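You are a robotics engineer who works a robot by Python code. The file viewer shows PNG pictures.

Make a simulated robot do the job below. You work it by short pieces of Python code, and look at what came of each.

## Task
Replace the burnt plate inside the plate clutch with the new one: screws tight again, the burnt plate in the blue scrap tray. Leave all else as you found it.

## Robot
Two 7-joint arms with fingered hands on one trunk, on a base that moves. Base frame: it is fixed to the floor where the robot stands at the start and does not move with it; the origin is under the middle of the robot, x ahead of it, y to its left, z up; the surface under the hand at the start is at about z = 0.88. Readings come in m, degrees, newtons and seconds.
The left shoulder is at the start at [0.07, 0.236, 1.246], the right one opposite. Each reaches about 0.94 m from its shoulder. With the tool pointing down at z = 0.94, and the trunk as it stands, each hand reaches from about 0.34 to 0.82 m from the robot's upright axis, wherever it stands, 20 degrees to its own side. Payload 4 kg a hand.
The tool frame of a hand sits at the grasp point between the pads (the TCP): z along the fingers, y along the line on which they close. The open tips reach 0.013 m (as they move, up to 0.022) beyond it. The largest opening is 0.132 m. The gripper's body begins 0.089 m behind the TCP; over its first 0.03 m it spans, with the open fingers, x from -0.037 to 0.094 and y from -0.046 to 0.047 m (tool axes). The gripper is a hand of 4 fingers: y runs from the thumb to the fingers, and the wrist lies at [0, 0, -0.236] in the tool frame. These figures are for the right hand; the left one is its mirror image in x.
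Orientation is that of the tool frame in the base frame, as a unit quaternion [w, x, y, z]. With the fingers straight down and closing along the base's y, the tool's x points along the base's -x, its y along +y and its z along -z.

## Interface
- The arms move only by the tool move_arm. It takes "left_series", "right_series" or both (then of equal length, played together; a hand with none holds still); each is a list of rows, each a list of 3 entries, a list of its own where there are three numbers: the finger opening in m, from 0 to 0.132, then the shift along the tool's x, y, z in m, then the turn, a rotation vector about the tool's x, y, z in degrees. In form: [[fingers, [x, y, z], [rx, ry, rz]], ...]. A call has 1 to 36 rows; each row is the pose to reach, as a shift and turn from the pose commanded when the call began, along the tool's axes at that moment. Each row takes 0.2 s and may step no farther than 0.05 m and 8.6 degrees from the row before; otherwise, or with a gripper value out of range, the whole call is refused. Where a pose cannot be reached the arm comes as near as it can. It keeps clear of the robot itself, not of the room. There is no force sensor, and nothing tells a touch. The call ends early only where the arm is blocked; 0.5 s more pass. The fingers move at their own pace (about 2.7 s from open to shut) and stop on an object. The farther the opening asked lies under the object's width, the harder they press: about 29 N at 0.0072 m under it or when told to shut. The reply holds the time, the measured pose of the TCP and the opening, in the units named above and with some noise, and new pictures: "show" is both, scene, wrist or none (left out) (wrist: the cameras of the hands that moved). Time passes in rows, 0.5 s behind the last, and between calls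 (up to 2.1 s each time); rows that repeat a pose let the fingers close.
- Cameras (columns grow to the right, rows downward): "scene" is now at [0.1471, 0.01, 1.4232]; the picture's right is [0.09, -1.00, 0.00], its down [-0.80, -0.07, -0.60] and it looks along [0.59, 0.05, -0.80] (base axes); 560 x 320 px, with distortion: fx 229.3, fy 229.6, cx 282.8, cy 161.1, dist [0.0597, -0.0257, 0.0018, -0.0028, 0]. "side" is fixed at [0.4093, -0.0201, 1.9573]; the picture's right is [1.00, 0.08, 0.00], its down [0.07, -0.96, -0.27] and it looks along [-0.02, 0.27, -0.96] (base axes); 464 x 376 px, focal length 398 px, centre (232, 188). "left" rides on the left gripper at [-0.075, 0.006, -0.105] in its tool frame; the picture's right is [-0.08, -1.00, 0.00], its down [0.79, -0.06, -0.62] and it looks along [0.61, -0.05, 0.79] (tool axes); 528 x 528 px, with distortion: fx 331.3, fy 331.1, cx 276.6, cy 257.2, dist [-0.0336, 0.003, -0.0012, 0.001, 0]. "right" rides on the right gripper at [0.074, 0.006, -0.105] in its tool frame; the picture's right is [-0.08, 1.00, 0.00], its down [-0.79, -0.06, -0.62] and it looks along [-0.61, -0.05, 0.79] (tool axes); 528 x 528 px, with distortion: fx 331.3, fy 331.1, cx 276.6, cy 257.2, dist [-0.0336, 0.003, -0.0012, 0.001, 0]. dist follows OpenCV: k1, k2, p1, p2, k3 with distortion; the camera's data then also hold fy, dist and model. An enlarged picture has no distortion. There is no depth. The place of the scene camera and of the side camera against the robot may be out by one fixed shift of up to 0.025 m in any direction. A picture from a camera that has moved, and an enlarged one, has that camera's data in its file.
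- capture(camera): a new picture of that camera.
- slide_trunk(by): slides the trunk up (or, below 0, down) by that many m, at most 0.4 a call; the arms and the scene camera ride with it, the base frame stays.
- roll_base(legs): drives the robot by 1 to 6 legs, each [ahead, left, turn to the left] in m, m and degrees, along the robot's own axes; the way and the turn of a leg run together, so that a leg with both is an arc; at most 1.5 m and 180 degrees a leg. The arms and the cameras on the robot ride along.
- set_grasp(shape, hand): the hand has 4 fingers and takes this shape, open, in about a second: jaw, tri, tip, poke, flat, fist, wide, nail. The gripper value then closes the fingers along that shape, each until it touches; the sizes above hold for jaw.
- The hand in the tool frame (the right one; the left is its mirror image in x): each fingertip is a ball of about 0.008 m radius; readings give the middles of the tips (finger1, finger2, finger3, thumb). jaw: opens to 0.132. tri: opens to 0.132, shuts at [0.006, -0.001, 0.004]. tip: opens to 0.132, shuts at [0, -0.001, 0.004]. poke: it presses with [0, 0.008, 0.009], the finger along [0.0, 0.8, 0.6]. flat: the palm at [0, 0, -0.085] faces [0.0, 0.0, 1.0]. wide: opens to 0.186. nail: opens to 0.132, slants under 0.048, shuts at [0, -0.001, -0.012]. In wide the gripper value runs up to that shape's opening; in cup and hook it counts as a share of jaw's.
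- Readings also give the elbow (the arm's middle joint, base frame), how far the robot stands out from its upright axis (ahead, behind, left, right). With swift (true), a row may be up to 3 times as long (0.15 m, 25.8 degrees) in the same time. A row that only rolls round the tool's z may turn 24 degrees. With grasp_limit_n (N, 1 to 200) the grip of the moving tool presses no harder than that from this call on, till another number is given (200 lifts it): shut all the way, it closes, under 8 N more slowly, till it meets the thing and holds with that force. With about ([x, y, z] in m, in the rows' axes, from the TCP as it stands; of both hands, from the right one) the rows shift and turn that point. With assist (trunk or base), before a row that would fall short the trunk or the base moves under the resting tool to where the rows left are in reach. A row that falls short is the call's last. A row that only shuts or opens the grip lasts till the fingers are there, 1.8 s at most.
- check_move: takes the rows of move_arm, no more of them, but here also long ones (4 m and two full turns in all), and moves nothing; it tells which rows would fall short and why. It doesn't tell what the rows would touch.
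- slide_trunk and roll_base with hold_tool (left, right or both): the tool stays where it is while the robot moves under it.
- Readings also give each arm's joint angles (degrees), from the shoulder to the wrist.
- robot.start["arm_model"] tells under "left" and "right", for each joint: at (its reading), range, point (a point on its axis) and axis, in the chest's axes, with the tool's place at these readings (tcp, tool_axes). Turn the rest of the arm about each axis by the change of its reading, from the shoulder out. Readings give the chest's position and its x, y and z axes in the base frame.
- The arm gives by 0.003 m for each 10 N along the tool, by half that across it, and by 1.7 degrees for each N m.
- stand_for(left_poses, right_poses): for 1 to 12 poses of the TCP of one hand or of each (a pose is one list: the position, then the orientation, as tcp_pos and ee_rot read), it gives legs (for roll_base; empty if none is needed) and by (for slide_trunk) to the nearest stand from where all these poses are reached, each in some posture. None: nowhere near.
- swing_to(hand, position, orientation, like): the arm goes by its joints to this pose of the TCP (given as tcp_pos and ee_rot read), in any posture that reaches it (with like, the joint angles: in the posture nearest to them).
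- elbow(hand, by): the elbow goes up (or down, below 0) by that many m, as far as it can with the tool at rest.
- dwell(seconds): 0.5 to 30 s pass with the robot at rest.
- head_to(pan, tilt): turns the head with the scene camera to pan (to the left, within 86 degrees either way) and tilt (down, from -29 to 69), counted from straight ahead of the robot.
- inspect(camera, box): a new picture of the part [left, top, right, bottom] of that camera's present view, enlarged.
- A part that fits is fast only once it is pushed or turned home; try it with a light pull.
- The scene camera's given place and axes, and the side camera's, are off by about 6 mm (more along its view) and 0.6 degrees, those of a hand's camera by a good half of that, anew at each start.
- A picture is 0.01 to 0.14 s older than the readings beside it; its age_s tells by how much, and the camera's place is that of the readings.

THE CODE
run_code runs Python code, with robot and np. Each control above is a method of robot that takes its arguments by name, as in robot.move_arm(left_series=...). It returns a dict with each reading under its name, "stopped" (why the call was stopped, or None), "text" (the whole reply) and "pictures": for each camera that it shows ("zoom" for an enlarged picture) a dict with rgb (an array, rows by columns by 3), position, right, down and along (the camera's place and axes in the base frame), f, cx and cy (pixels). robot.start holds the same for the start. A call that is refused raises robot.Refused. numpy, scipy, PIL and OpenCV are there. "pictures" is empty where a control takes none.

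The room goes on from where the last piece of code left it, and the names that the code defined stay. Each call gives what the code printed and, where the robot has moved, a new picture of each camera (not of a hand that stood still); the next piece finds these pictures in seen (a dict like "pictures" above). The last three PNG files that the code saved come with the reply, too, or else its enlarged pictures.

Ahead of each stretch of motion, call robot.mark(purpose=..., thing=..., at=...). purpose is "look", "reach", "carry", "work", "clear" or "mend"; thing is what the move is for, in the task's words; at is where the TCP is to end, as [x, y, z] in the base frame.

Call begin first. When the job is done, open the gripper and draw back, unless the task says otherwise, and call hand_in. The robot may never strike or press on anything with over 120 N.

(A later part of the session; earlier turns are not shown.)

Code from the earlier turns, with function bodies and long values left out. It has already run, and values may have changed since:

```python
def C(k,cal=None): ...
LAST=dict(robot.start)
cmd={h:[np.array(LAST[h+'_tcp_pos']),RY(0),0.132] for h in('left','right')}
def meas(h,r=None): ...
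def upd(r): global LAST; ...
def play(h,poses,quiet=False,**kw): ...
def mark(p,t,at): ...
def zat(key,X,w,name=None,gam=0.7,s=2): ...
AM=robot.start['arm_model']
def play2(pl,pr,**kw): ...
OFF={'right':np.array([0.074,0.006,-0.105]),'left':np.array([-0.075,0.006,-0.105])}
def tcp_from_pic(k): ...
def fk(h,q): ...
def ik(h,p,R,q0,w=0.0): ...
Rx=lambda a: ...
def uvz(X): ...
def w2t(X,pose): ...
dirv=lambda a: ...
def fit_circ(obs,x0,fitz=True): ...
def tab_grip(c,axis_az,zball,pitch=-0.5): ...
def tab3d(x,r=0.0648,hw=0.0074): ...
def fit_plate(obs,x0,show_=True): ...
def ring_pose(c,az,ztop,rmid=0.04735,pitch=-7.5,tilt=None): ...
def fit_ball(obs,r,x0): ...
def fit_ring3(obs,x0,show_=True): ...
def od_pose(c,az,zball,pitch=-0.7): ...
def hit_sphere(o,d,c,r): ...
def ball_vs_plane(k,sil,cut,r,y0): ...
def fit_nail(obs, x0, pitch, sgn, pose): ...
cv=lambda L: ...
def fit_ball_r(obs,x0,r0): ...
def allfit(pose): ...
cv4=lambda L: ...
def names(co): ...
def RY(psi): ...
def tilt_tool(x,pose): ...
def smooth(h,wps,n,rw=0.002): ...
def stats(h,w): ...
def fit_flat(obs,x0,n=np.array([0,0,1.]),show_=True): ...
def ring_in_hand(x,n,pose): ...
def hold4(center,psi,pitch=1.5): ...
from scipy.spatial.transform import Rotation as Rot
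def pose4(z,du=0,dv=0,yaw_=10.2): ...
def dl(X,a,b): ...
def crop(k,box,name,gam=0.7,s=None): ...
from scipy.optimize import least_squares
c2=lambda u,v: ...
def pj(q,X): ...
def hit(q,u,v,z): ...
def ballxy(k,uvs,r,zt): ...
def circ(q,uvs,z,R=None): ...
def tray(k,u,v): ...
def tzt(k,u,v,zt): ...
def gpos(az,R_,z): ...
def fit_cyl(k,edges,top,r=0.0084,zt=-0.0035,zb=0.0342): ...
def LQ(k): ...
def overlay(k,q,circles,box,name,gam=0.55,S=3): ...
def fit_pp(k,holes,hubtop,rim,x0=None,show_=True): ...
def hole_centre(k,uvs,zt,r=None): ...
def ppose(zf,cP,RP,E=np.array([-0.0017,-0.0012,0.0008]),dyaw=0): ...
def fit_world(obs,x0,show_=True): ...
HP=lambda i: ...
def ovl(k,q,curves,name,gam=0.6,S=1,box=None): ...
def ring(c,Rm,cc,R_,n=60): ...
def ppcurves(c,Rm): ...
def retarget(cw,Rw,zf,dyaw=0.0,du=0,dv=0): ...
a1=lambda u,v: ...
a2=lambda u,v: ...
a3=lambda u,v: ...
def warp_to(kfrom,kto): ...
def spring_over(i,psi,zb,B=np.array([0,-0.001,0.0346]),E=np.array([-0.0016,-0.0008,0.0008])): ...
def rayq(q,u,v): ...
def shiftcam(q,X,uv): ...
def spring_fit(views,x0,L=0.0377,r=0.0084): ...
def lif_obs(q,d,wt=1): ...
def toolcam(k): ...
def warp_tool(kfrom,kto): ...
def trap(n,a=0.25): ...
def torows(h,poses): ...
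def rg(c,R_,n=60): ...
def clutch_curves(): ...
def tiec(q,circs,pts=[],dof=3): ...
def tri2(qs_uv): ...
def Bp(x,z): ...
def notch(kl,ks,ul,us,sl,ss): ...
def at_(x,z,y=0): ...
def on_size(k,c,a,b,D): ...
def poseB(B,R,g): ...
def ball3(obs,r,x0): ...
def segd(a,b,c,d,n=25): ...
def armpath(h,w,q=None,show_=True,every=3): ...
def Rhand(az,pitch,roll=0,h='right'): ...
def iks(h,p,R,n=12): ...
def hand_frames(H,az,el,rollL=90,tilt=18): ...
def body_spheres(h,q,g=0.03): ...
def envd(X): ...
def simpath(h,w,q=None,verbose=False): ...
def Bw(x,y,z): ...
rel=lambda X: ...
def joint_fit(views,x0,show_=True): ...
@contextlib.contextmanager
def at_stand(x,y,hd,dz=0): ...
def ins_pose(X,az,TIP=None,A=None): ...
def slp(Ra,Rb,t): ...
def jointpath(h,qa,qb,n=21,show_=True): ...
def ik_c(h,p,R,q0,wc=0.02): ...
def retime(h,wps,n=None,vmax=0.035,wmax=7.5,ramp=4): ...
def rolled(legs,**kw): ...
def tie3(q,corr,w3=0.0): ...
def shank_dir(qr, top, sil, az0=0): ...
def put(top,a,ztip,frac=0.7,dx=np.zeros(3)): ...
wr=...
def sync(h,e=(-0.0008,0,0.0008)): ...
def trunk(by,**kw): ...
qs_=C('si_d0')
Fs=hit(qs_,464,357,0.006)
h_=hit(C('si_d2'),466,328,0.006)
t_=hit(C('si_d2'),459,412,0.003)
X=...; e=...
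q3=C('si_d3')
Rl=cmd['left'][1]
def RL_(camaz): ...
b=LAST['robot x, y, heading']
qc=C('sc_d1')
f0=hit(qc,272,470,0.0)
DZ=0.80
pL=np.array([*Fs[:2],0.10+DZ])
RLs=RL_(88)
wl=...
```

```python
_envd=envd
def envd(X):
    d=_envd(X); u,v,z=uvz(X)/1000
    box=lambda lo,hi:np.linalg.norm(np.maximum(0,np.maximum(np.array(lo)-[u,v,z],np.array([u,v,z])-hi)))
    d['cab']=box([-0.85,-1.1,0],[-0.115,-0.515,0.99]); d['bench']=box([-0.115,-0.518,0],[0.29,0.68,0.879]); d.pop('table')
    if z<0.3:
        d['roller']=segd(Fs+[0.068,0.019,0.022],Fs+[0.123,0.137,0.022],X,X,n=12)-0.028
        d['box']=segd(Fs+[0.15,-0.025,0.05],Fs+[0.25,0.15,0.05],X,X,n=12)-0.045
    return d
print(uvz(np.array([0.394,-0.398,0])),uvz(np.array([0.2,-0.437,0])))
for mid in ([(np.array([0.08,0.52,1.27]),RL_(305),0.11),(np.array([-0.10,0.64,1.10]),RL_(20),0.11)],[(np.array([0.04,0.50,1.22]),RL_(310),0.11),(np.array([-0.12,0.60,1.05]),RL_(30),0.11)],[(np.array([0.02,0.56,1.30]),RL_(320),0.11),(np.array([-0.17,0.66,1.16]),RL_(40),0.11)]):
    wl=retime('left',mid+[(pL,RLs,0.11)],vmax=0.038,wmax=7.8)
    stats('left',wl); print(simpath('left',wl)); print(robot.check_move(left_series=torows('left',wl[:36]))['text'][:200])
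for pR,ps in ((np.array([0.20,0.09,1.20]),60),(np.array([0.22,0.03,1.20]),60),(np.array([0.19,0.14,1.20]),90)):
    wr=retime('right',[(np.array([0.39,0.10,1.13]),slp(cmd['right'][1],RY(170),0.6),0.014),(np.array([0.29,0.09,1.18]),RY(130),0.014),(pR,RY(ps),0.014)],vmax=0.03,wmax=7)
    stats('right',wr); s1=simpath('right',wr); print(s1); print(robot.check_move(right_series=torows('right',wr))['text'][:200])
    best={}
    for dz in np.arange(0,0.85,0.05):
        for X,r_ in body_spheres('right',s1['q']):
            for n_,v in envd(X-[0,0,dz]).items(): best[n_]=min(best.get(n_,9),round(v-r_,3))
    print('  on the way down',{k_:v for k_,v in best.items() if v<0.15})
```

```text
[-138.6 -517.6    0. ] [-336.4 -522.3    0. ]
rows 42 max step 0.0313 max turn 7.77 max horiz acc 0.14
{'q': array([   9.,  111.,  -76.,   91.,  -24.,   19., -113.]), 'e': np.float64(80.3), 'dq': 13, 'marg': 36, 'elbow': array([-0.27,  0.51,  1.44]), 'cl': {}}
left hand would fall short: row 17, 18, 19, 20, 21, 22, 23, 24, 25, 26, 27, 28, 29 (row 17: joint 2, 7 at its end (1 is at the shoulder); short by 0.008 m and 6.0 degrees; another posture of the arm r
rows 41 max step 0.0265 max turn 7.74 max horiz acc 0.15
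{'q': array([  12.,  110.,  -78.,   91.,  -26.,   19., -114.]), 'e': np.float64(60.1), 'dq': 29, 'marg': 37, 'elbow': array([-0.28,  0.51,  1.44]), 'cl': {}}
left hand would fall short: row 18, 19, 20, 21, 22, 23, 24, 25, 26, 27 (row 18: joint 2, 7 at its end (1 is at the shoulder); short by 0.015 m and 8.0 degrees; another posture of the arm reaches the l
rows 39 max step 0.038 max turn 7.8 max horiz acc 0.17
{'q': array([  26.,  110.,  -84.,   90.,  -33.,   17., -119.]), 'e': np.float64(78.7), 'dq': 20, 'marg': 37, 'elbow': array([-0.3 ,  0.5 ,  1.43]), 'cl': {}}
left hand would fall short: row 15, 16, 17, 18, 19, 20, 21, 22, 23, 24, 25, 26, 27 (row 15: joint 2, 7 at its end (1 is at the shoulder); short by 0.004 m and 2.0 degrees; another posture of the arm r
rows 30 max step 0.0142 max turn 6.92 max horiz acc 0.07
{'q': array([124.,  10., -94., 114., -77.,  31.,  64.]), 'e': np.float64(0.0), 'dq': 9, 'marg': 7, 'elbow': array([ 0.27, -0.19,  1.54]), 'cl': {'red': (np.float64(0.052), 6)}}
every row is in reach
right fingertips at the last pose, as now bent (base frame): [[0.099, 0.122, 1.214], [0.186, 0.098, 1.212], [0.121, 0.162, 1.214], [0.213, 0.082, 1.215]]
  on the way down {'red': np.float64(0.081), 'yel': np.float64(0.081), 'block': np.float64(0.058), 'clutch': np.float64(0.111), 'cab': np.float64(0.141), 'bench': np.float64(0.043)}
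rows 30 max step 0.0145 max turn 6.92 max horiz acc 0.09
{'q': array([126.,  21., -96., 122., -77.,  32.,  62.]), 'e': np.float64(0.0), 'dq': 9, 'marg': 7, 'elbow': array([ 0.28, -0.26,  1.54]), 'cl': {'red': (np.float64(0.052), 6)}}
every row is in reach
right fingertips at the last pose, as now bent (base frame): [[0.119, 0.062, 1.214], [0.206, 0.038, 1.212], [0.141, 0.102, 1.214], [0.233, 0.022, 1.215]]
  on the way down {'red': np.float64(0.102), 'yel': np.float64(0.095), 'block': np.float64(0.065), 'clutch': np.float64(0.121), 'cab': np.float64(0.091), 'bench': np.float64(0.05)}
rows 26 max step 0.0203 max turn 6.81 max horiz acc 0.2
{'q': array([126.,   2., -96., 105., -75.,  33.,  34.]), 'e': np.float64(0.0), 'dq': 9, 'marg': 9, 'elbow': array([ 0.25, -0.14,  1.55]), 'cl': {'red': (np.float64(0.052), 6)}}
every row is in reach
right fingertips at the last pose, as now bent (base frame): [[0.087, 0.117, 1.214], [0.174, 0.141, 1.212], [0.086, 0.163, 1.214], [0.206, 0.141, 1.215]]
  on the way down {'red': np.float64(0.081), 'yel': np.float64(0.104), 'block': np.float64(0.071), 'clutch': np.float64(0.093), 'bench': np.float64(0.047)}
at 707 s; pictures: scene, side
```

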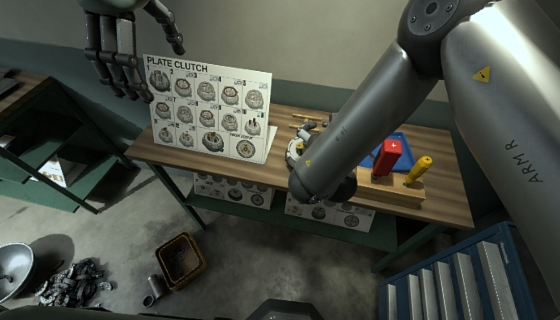

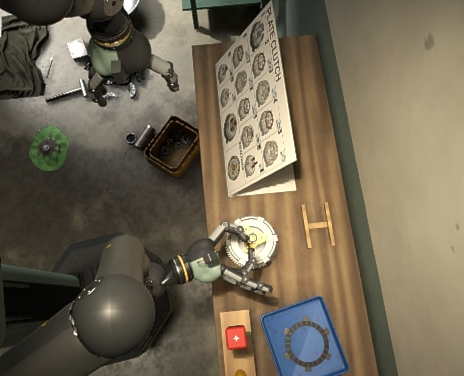

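```python
qa=np.array(LAST['left_joint angles'])
qb,e=ik('left',pL,RLs,np.array([-15,105,-58,88,-16,20,-110.]),0.02); print(qb.round(0),e)
print(jointpath('left',qa,qb))
def from_joints(h,qa,qb,n,g):
    # rows that follow a straight line in the joints, tied to the commanded pose at the start
    p0,R0_,_=fk(h,qa); out=[]
    for t in np.linspace(0,1,n+1)[1:]:
        p,R,_=fk(h,qa+(qb-qa)*t); D=Rot.from_rotvec(Rot.from_matrix(cmd[h][1]@R0_.T).as_rotvec()*(1-t)).as_matrix()
        out.append((p+(cmd[h][0]-p0)*(1-t),D@R,g))
    return out
wl=retime('left',from_joints('left',qa,qb,8,0.11)[:-1]+[(pL,RLs,0.11)],vmax=0.04,wmax=7.8)
stats('left',wl); print(simpath('left',wl)); print(robot.check_move(left_series=torows('left',wl[:36]))['text'][:200])
for pR,ps in ((np.array([0.15,0.16,1.22]),90),(np.array([0.13,0.12,1.22]),90),(np.array([0.12,0.18,1.24]),100)):
    wr=retime('right',[(np.array([0.39,0.11,1.13]),slp(cmd['right'][1],RY(170),0.6),0.014),(np.array([0.27,0.12,1.19]),RY(135),0.014),(pR,RY(ps),0.014)],vmax=0.03,wmax=7)
    stats('right',wr); s1=simpath('right',wr); print(s1); print(robot.check_move(right_series=torows('right',wr))['text'][:100])
    best={}
    for dz in np.arange(0,0.85,0.05):
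        for X,r_ in body_spheres('right',s1['q']):
            for n_,v in envd(X-[0,0,dz]).items(): best[n_]=min(best.get(n_,9),round(float(v-r_),3))
    print('  on the way down',{k_:v for k_,v in best.items() if v<0.15})
```

```text
[ -11.  114.  -68.   92.  -10.   21. -105.] 0.0035867896995113524
0 [0.2  0.33 1.33] z [-0. -0. -1.] elbow [-0.09  0.4   1.62]
4 [0.2  0.45 1.26] z [ 0.05 -0.05 -1.  ] elbow [-0.12  0.44  1.59]
8 [0.15 0.56 1.17] z [ 0.09 -0.07 -0.99] elbow [-0.14  0.47  1.56]
12 [0.06 0.65 1.07] z [ 0.1  -0.05 -0.99] elbow [-0.17  0.49  1.53]
16 [-0.07  0.69  0.98] z [ 0.07 -0.03 -1.  ] elbow [-0.2   0.51  1.49]
20 [-0.22  0.68  0.9 ] z [-0. -0. -1.] elbow [-0.23  0.52  1.45]
{}
rows 24 max step 0.039 max turn 1.62 max horiz acc 0.32
{'q': array([  11.,  111.,  -77.,   91.,  -25.,   19., -114.]), 'e': np.float64(0.0), 'dq': 14, 'marg': 36, 'elbow': array([-0.28,  0.51,  1.44]), 'cl': {}}
every row is in reach
left fingertips at the last pose, as now bent (base frame): [[-0.279, 0.71, 0.896], [-0.281, 0.687, 0.897], [-0.281, 0.664, 0.896], [-0.153, 0.682, 0.898]]
rows 26 max step 0.0201 max turn 6.85 max horiz acc 0.18
{'q': array([126.,  -3., -91., 103., -78.,  35.,  38.]), 'e': np.float64(0.0), 'dq': 9, 'marg': 6, 'elbow': array([ 0.24, -0.12,  1.55]), 'cl': {'red': (np.float64(0.058), 0)}}
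every row is in reach
right fingertips at the last pose, as now bent (base frame): [[0.047, 0.137, 1
  on the way down {'red': 0.087, 'yel': 0.123, 'block': 0.079, 'clutch': 0.136, 'bench': 0.064}
rows 26 max step 0.022 max turn 6.85 max horiz acc 0.2
{'q': array([127.,   2., -88., 114., -77.,  35.,  45.]), 'e': np.float64(0.0), 'dq': 10, 'marg': 7, 'elbow': array([ 0.25, -0.15,  1.56]), 'cl': {'red': (np.float64(0.058), 0)}}
every row is in reach
right fingertips at the last pose, as now bent (base frame): [[0.027, 0.097, 1
  on the way down {'red': 0.087, 'yel': 0.109, 'block': 0.077, 'bench': 0.062}
rows 25 max step 0.0297 max turn 6.93 max horiz acc 0.26
{'q': array([130.,  -7., -89., 100., -78.,  38.,  30.]), 'e': np.float64(0.0), 'dq': 10, 'marg': 6, 'elbow': array([ 0.21, -0.1 ,  1.57]), 'cl': {'red': (np.float64(0.058), 0)}}
every row is in reach
right fingertips at the last pose, as now bent (base frame): [[0.022, 0.14, 1.
  on the way down {'red': 0.111, 'block': 0.101, 'bench': 0.086}
at 707 s; pictures: scene, side
```

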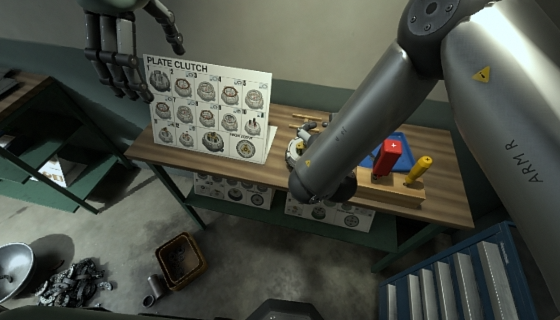

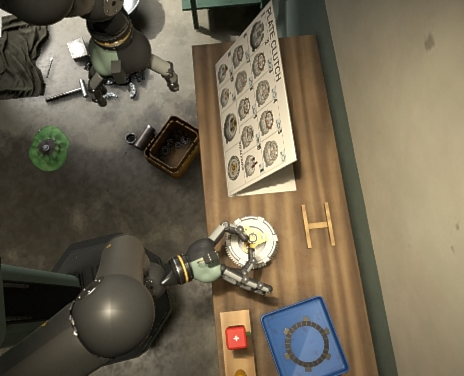

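```python
mark('mend','screw on the floor',[Fs[0],Fs[1],0.10])
r=robot.set_grasp(shape='nail',hand='left'); cmd['left'][2]=0.132; upd(r)
qa=np.array(LAST['left_joint angles'])
RLs=RL_(87)
wl=retime('left',from_joints('left',qa,qb,8,0.11)[:-1]+[(pL,RLs,0.11)],n=26)
wl=[(p,R,0.02) for p,R,g in wl]
pR=np.array([0.12,0.18,1.24])
wr=retime('right',[(np.array([0.39,0.11,1.13]),slp(cmd['right'][1],RY(170),0.6),0.014),(np.array([0.27,0.12,1.19]),RY(135),0.014),(pR,RY(100),0.014)],n=26,vmax=0.03,wmax=7)
stats('left',wl); stats('right',wr)
txt=robot.check_move(left_series=torows('left',wl),right_series=torows('right',wr))['text']; print(txt[:200])
if txt.startswith('every'):
    r=play2(wl,wr,grasp_limit_n=20); print(r['left_elbow'],r['right_elbow'],r['stands out'])
```

```text
rows 26 max step 0.0355 max turn 1.79 max horiz acc 0.3
rows 26 max step 0.0283 max turn 6.61 max horiz acc 0.29
every row is in reach
left fingertips at the last pose, as now bent (base frame): [[-0.316, 0.713, 0.912], [-0.292, 0.688, 0.897], [-0.319, 0.667, 0.912], [-0.143, 0.68, 0.898]]
right fingertips at th
left t 714.6 pos [-0.2181  0.6847  0.9013] yaw 86.6 err mm [0.5526 0.7843 1.3   ] rot err [-0.08  0.08 -0.4 ] gap 0.0197 stopped None
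   tips [[-0.0228, 0.0956, -0.0062], [-0.0004, 0.0173, -0.0115], [0.0232, 0.1018, -0.0108], [0.0009, -0.0195, -0.0119]] j [13.3, 111.5, -77.9, 92.3, -25.8, 18.7, -115.6] chest [-0.1511, -0.0454, 1.3444]
right t 714.6 pos [0.1167 0.1819 1.2415] yaw 100.5 err mm [-3.3  1.9  1.5] rot err [-0.34  0.13  0.46] gap 0.0138 stopped None
   tips [[0.0232, 0.1023, -0.0115], [0.0004, 0.0154, -0.01], [-0.0232, 0.1026, -0.0116], [0.0005, -0.0161, -0.0142]] j [137.1, -6.4, -94.2, 102.1, -67.5, 43.4, 33.5] chest [-0.1511, -0.0454, 1.3444]
[-0.2784, 0.5074, 1.4433] [0.1879, -0.1123, 1.594] [0.402, 0.288, 0.818, 0.295]
at 715 s; pictures: scene, right, left, side
```

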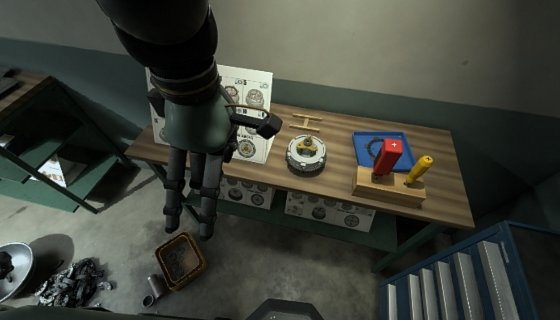

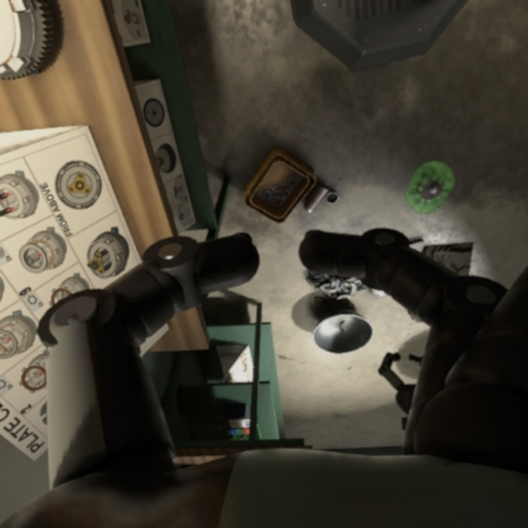

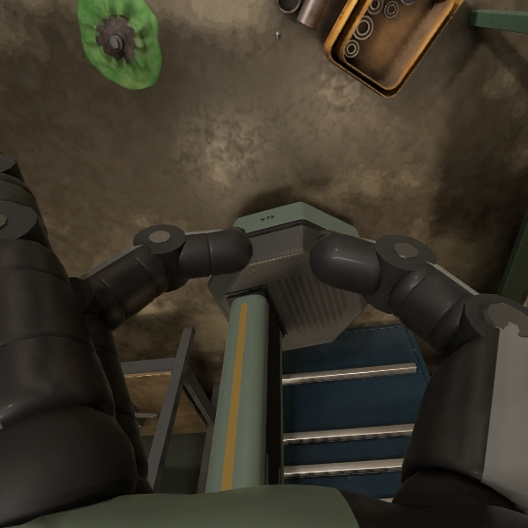

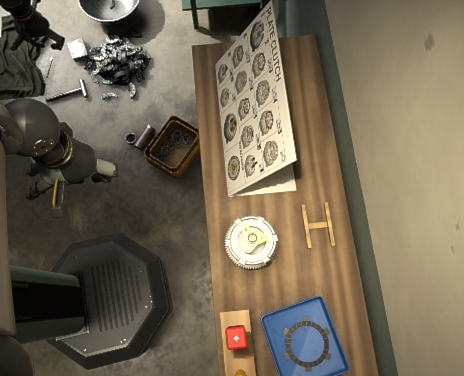

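```python
r=trunk(-0.4)
if not r['stopped']: r=trunk(-0.4)
print(LAST['trunk travel left (down, up)'])
zat('le_d1',Fs+[0.02,0.01,0.01],260,'a.png',0.6); zat('le_d2',Fs,50,'b.png',0.6); zat('ri_d2',Fs+[0,0,0.04],110,'c.png',0.6)
```

```text
chest [-0.1522, -0.0466, 0.9451] None
left t 719.9 pos [-0.2185  0.6847  0.5027] yaw 86.6 err mm [0.1526 0.7843 2.7   ] rot err [ 0.   0.  -0.4] gap 0.0197 stopped None
   tips [[-0.0228, 0.0956, -0.0062], [-0.0004, 0.0173, -0.0115], [0.0232, 0.1018, -0.0108], [0.0009, -0.0195, -0.0119]] j [13.8, 111.6, -78.2, 92.2, -26.1, 18.8, -115.9] chest [-0.1522, -0.0466, 0.9451]
right t 719.9 pos [0.1164 0.1805 0.8432] yaw 100.5 err mm [-3.6  0.5  3.2] rot err [-0.42  0.21  0.46] gap 0.0138 stopped None
   tips [[0.0232, 0.1023, -0.0115], [0.0004, 0.0154, -0.01], [-0.0232, 0.1026, -0.0116], [0.0005, -0.0161, -0.0142]] j [137.5, -6.5, -94.4, 102.0, -67.1, 43.8, 33.5] chest [-0.1522, -0.0466, 0.9451]
chest [-0.1524, -0.0492, 0.5452] None
left t 725.2 pos [-0.2181  0.6841  0.1025] yaw 86.6 err mm [0.5526 0.1843 2.5   ] rot err [ 0.   0.  -0.4] gap 0.0197 stopped None
   tips [[-0.0228, 0.0956, -0.0062], [-0.0004, 0.0173, -0.0115], [0.0232, 0.1018, -0.0108], [0.0009, -0.0195, -0.0119]] j [13.7, 111.4, -78.1, 92.0, -26.1, 18.9, -115.9] chest [-0.1524, -0.0492, 0.5452]
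right t 725.2 pos [0.1173 0.1797 0.4423] yaw 100.5 err mm [-2.7 -0.3  2.3] rot err [-0.42  0.21  0.46] gap 0.0138 stopped None
   tips [[0.0232, 0.1023, -0.0115], [0.0004, 0.0154, -0.01], [-0.0232, 0.1026, -0.0116], [0.0005, -0.0161, -0.0142]] j [137.4, -6.7, -94.6, 101.7, -67.0, 43.7, 33.5] chest [-0.1524, -0.0492, 0.5452]
[-0.025, 0.915]
at 725 s; pictures: scene, right, left, side, a.png, b.png, c.png
```

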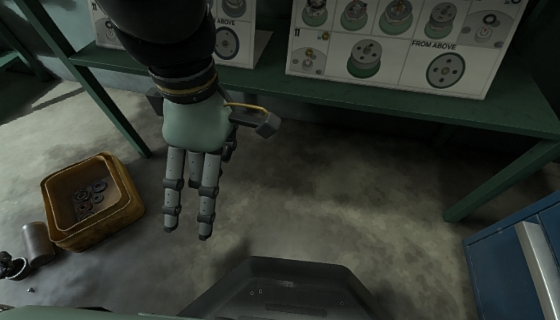

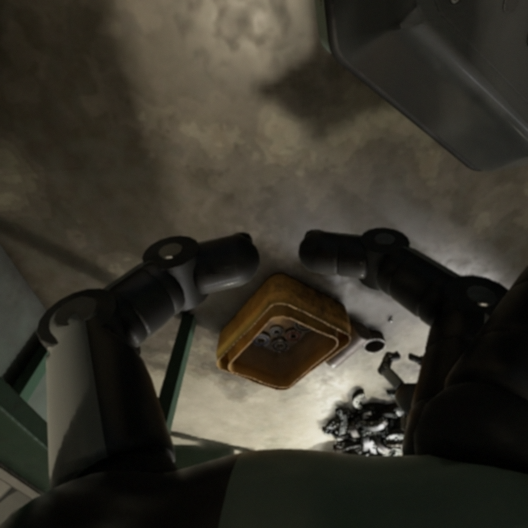

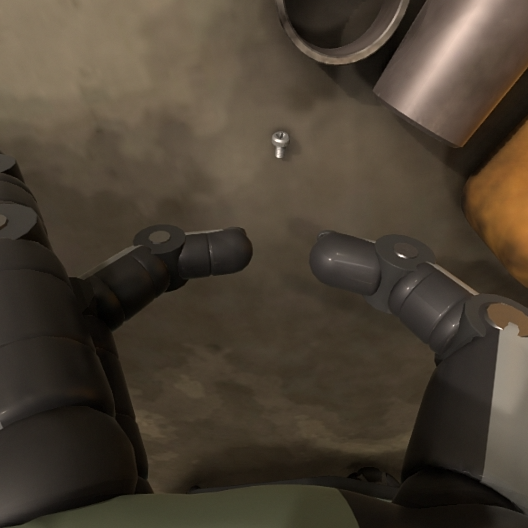

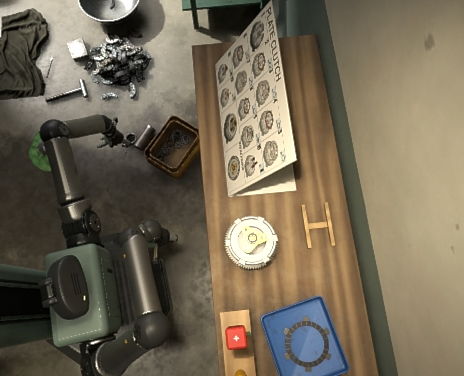

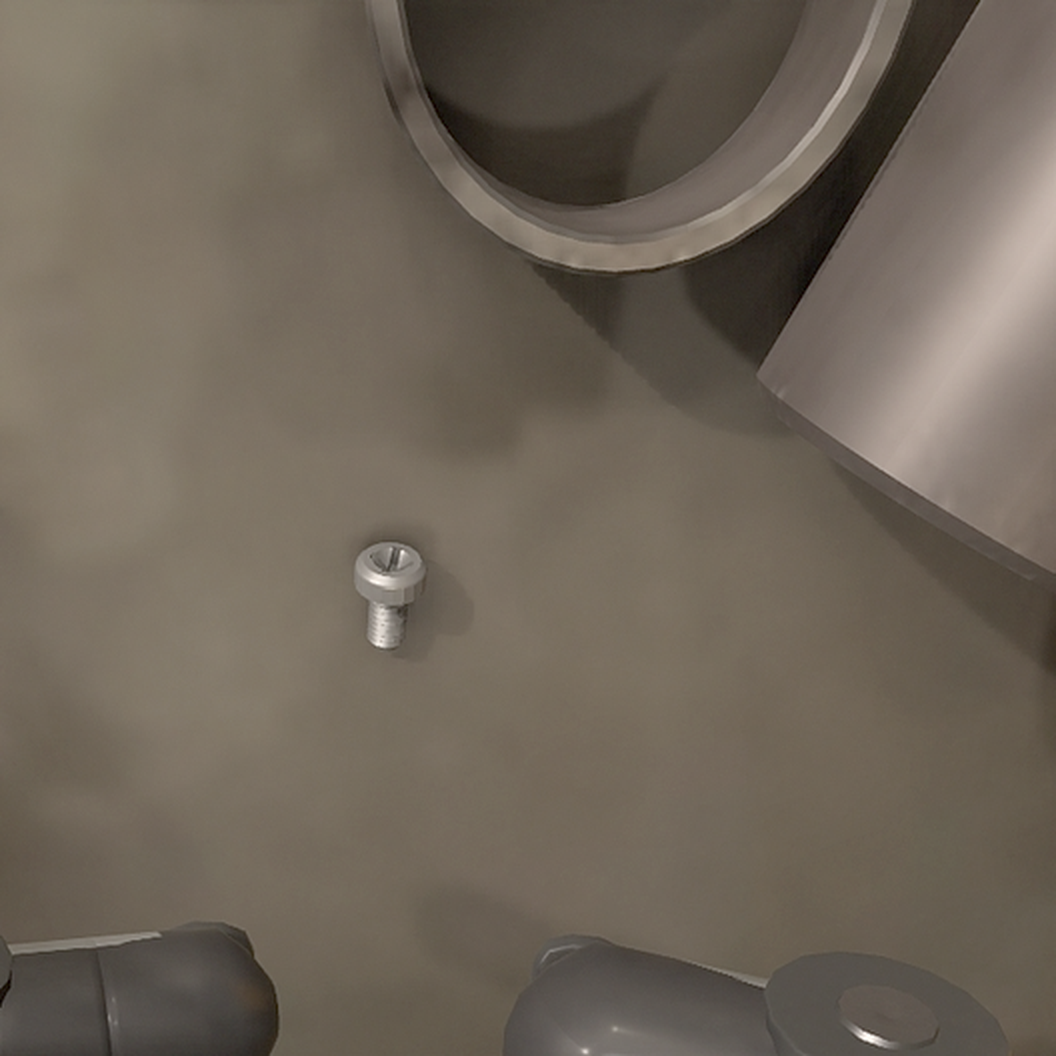

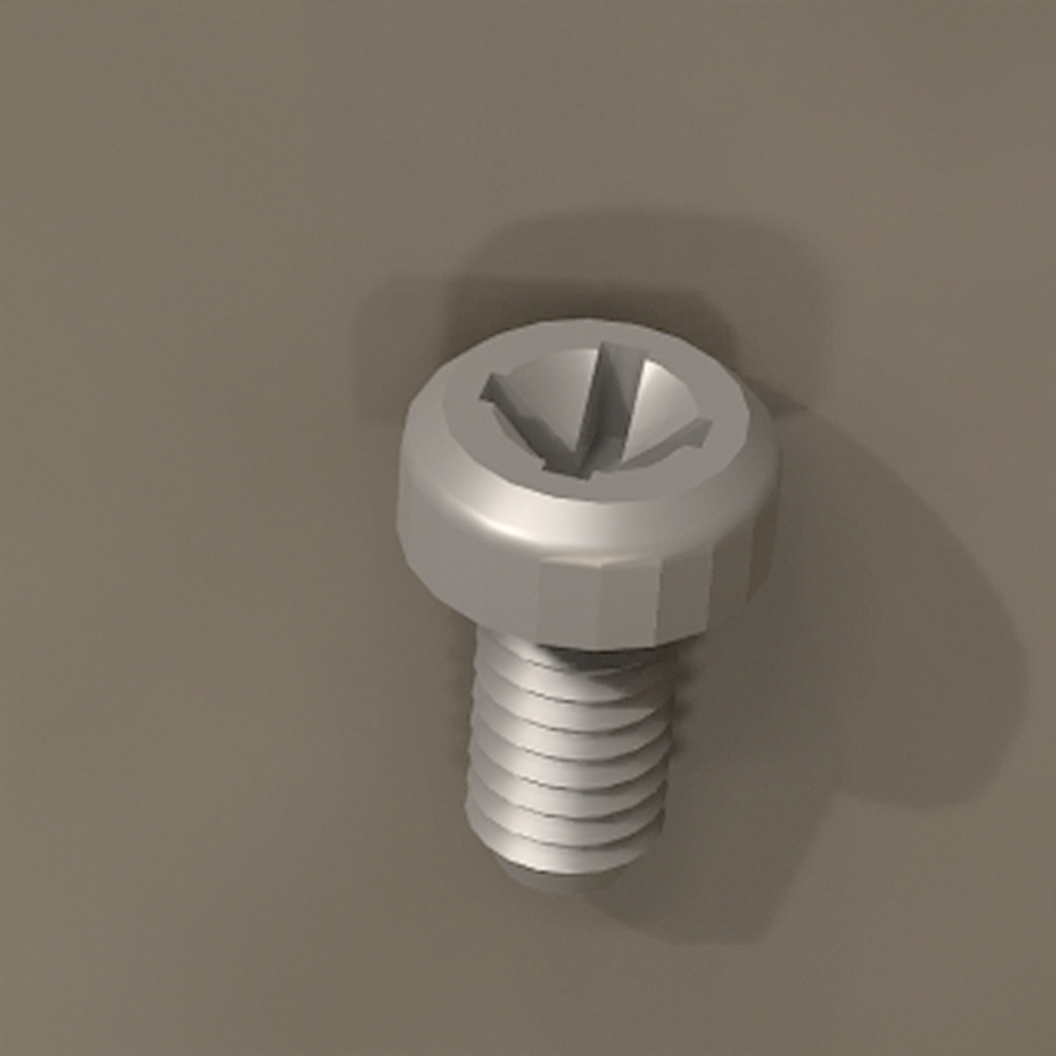

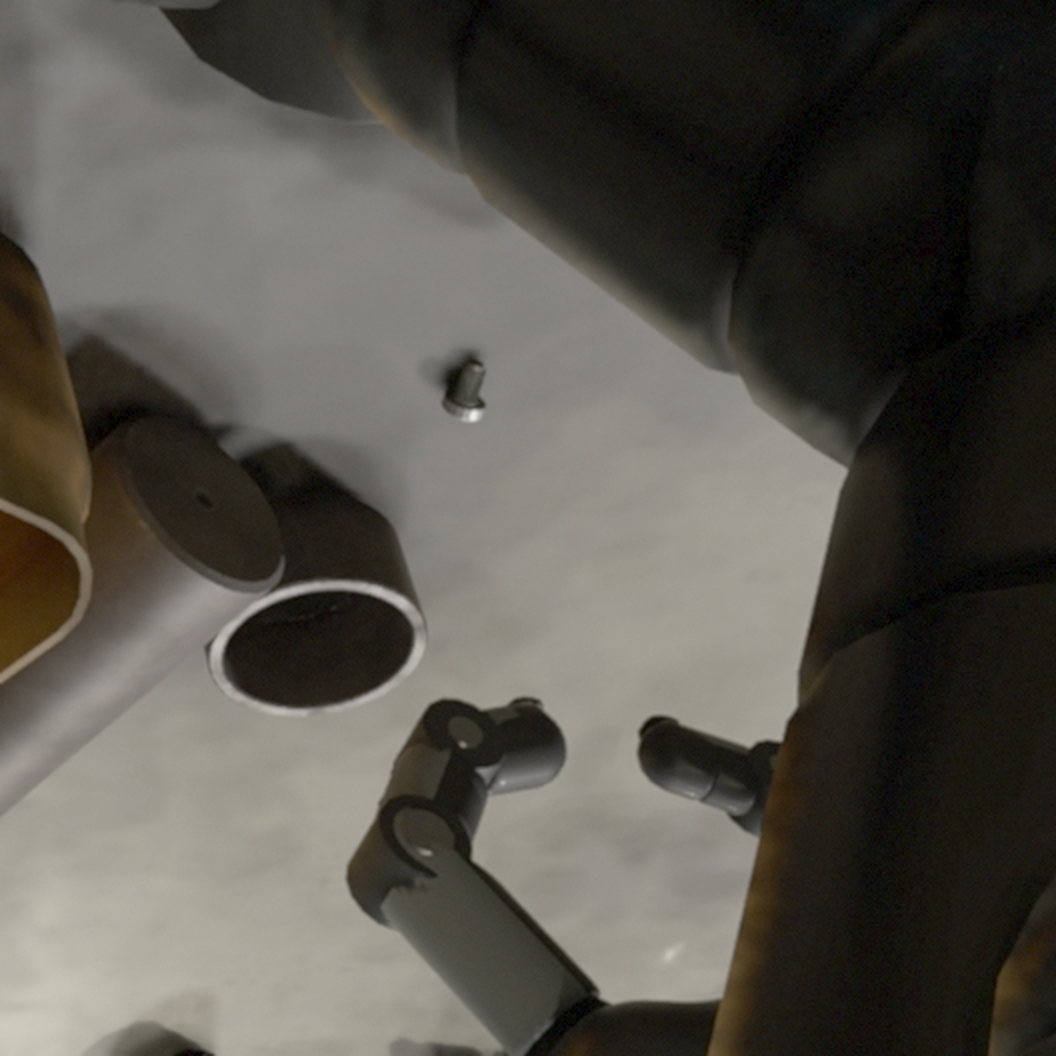

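```python
k='le_d2'; pose=tcp_from_pic(k)
def fit_lying(k,top_uv,ring_uv,rim,zfloor=None):
    q=C(k)
    def un(x): return x[:3],np.array([np.cos(x[3])*np.cos(-0.232),np.sin(x[3])*np.cos(-0.232),np.sin(-0.232)])
    def f(x):
        top,a=un(x); r=list(pj(q,top)-top_uv)+list((pj(q,top+0.0141*a)-ring_uv)*[0.5,0.1])
        for u,v in rim:
            o,d=rayq(q,u,v); n=np.cross(d,a); n/=np.linalg.norm(n); r.append((abs((top-o)@n)-0.0055)*30000)
        return r
    s=least_squares(f,[*hit(q,*top_uv,0.006),np.radians(270)],x_scale=[1e-3]*3+[0.05]); print('res',np.round(s.fun,1)); return un(s.x)
top,a=fit_lying(k,(597,410),(565,812),[(398,490),(780,490)])
print('top',top.round(4),'az',np.degrees(np.arctan2(a[1],a[0])),'tool',(w2t(top,pose)*1000).round(1),'pose',pose[0].round(4),meas('left')[0])
Xh=top+0.0022*a
qr=shiftcam(C('ri_d2'),Xh,(465,407)); k1='le_d1'; ql=shiftcam(C(k1),top,(391,560))
def roller(x):
    c=x[:3]; n=dirv(x[3]); r=list((pj(qr,c)-[204,498])*0.3)
    for q,uvs in ((qr,[(282,560),(250,590),(180,565),(125,470),(150,420),(215,440)]),(ql,[(758,377),(900,503),(1030,577)])):
        for u,v in uvs:
            o,d=rayq(q,u,v); X=o+d*((c-o)@n)/(d@n); r.append((np.linalg.norm(X-c)-x[4])*1000*(1 if q is qr else 0.3))
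    return r+[(c[2]-x[4]-(Xh[2]-0.0058))*1000]
s=least_squares(roller,[*(Fs+[0.068,0.019,0.02]),62,0.028],x_scale=[1e-3]*3+[1,1e-3]); print(((s.x[:3]-Xh)*1000).round(1),s.x[3:],np.round(s.fun,1))
RC,RN,RR=s.x[:3]-Xh,dirv(s.x[3]),s.x[4]
for caz in (90,87,83,80):
    R=RL_(caz); out=[]
    for pt,r_ in (((0,-0.040,-0.017),0.0135),((0,-0.062,-0.045),0.0145)):
        c=R@(np.array(pt)-[0.0,-0.003,-0.0066]); 
        out.append(round((-(c-RC)@RN-r_)*1000,1))
    print(caz,out)
```

```text
res [-1.2 -0.3 -0.6  2.1  1.2 -0.6]
top [-0.2168  0.6861  0.0023] az -92.15564015905937 tool [-4.4 -1.2 99.2] pose [-0.2181  0.6818  0.1015] [-0.2181  0.6841  0.1025]
[69.7 17.6 22.7] [61.0916  0.0277] [-0.6  1.2 -0.5 -2.3  3.3 -0.1 -3.2  1.7  1.3  0.5 -0.6  0.8]
90 [np.float64(17.8), np.float64(6.1)]
87 [np.float64(19.5), np.float64(8.9)]
83 [np.float64(21.8), np.float64(12.6)]
80 [np.float64(23.7), np.float64(15.5)]
at 725 s; pictures: none, as the robot has not moved
```

```python
pc,Rc,g=cmd['left']
hm=pc+Rc@w2t(top+0.0027*a,pose)
Rg=RL_(88)@Rx(-0.3)
pg=hm-Rg@np.array([0.0012,-0.0028,0.008])
w=retime('left',[(pg,Rg,0.02)],vmax=0.02,ramp=3)
txt=robot.check_move(left_series=torows('left',w+[(pg-[0,0,0.02],Rg,0.02)]))['text']; print(txt[:100],pg)
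if txt.startswith('every'):
    mark('reach','screw on the floor',pg)
    r=play('left',w)
    zat('le_d3',meas('left')[0]-[0,0,0.004],130,'a.png',0.6); zat('ri_d3',Fs+[0.01,0,0.015],70,'b.png',0.6); zat('sc_d3',Fs+[0.01,0,0.015],50,'c.png',0.6)
```

```text
every row is in reach
left fingertips at the last pose, as now bent (base frame): [[-0.313, 0.714, - [-0.22    0.687   0.0082]
left t 727.5 pos [-0.2203  0.6861  0.01  ] yaw 87.6 err mm [-0.2868 -0.853   1.8318] rot err [ 0.07 -0.06 -0.43] gap 0.0197 stopped None
   tips [[-0.0228, 0.0956, -0.0062], [-0.0004, 0.0173, -0.0115], [0.0232, 0.1018, -0.0108], [0.0009, -0.0195, -0.0119]] j [11.2, 97.7, -79.6, 80.2, -22.5, 16.2, -115.9] chest [-0.1524, -0.0492, 0.5453]
at 728 s; pictures: scene, left, side, a.png, b.png, c.png
```

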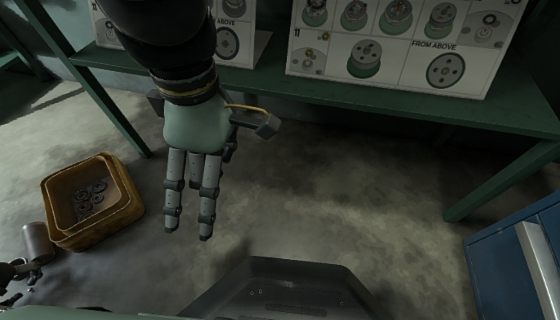

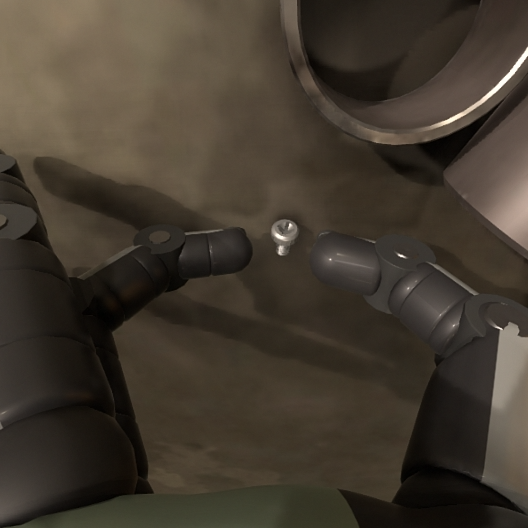

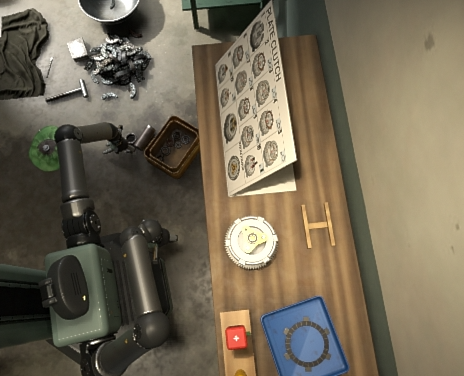

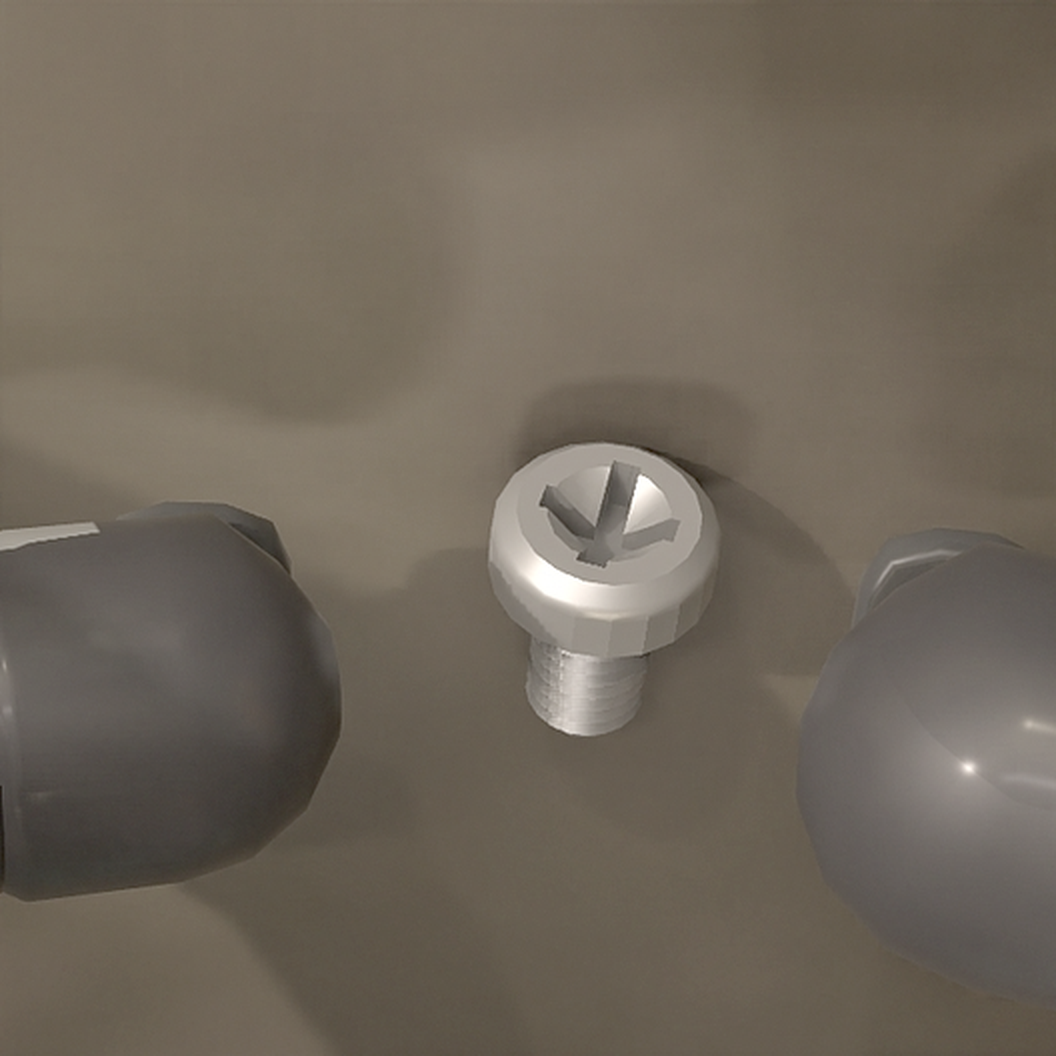

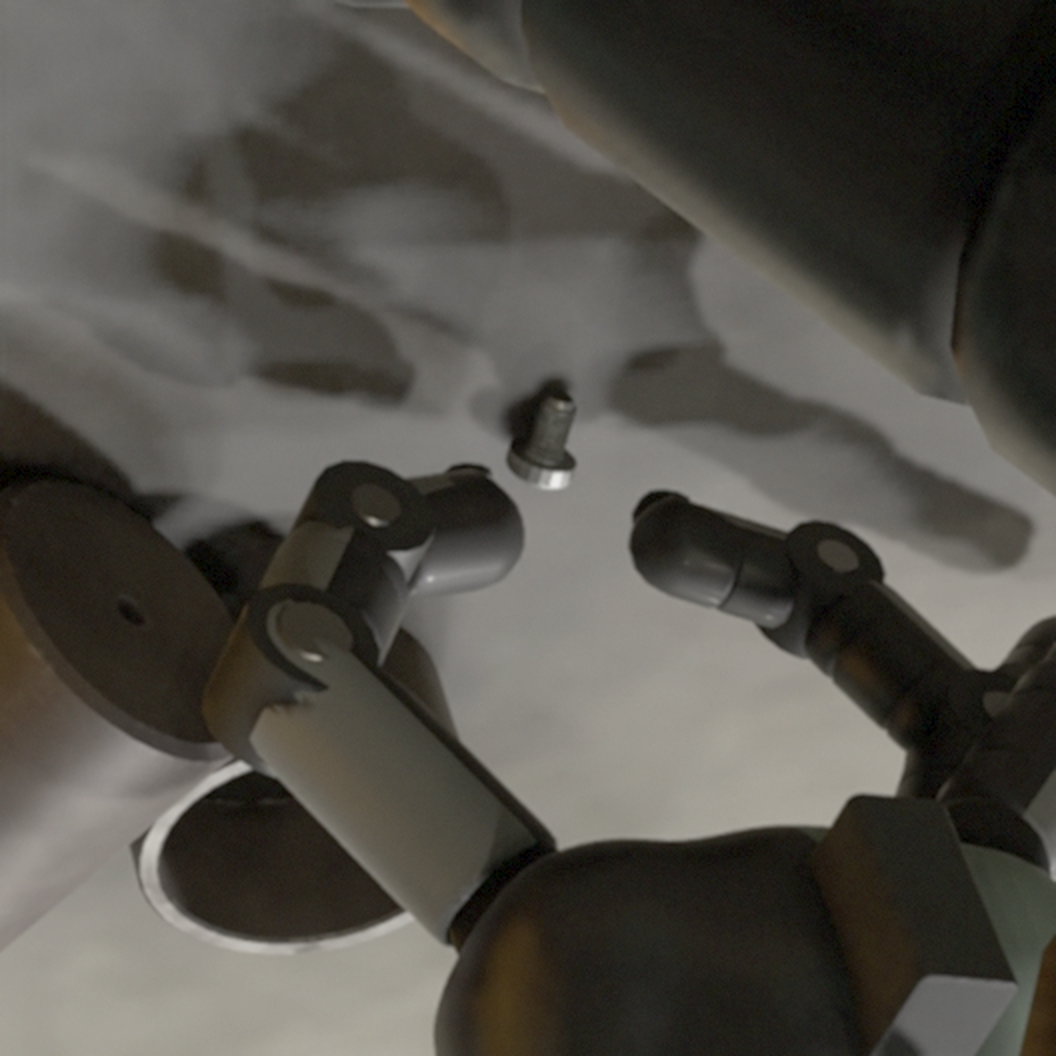

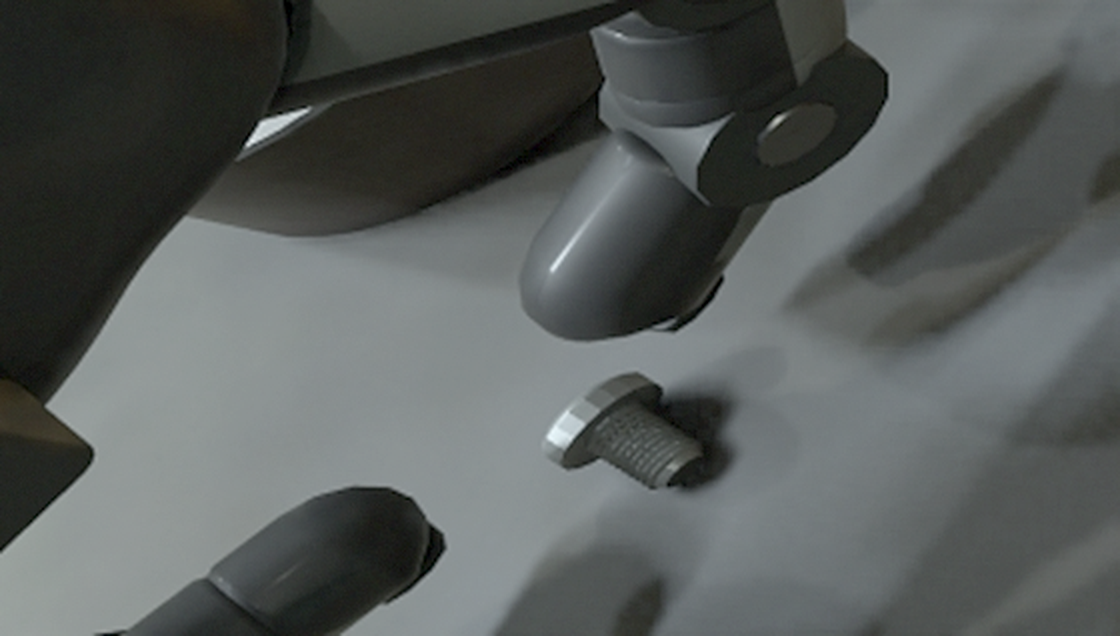

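```python
k='le_d3'; pose=tcp_from_pic(k)
views=[(C(k),0,dict(fi=[(341,710),(334,650),(308,808),(255,857),(298,588)],th=[(797,785),(806,712),(818,880),(876,935),(845,638)],pts=[(0,610,513),(0.0141,584,688)],rim=[(488,560),(720,565)])),
 (C('ri_d3'),1,dict(th=[(524,535),(515,500),(510,572),(482,588)],fi=[(629,545),(636,520),(645,580),(668,596)],pts=[(0.0155,560,399),(0.0044,545,455)])),
 (C('sc_d3'),1,dict(th=[(519,290),(530,252),(540,325),(585,341),(630,335)],fi=[(430,535),(410,497),(365,487),(415,578)],pts=[(0.0155,684,473),(0.0044,612,425)]))]
th,fi,top,a=joint_fit(views,np.r_[pose[0]+pose[1]@[0,-0.02,-0.011],pose[0]+pose[1]@[0,0.018,-0.009],top,np.radians(268),-0.23])
Xh=top+0.0022*a; PSI=268
print('thumb',rel(th),(w2t(th,pose)*1000).round(1),'finger',rel(fi),(w2t(fi,pose)*1000).round(1),'head mid tool',(w2t(Xh,pose)*1000).round(1),'axis az',np.degrees(np.arctan2(a[1],a[0])),np.degrees(np.arcsin(a[2])),Xh)
```

```text
res [-0.1 -0.1  0.2 -0.2 -0.   0.1  0.1  0.  -0.1 -0.1  0.1 -0.1 -0.1  0.1  0.1  0.  -0.1  0.2 -0.  -0.   0.1  0.  -0.1 -0.   0.3 -0.3 -0.3  0.1  0.2
 -0.  -0.   0.  -0.1 -0.1  0.1 -0.  -0.1  0.  -0.2 -0.1  0.1]
thumb [ 0.2 17.4 15.8] [  1.6 -19.6 -10.9] finger [  0.1 -20.   14.6] [ 1.7 17.8 -9.5] head mid tool [ 1.5 -2.3  5. ] axis az -92.77900866417635 -16.45296975815065 [-0.2165  0.6831  0.0023]
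at 728 s; pictures: none, as the robot has not moved
```

```python
pc,Rc,g=cmd['left']
pg=pc+0.0004*dirv(268)+0.0004*dirv(178)+[0,0,-0.0128]
w=[(pc+(pg-pc)*s,Rc,0.02) for s in (0.25,0.6,0.88,1)]
mark('reach','screw on the floor',pg)
r=play('left',w)
zat('le_d4',meas('left')[0]+[0,0,0.004],130,'a.png',0.6); zat('ri_d4',Fs+[0.0,0,0.008],60,'b.png',0.6); zat('sc_d4',Fs+[0.0,0,0.008],45,'c.png',0.6)
```

```text
left t 728.8 pos [-0.2196  0.687  -0.0027] yaw 87.6 err mm [0.8269 0.4328 1.9318] rot err [ 0.16  0.02 -0.43] gap 0.02 stopped None
   tips [[-0.0235, 0.1008, -0.0092], [-0.0004, 0.0173, -0.0115], [0.0232, 0.1018, -0.0108], [0.0009, -0.0195, -0.0119]] j [10.8, 95.8, -79.7, 78.5, -22.1, 16.0, -116.0] chest [-0.1524, -0.0493, 0.5453]
at 729 s; pictures: scene, left, side, a.png, b.png, c.png
```

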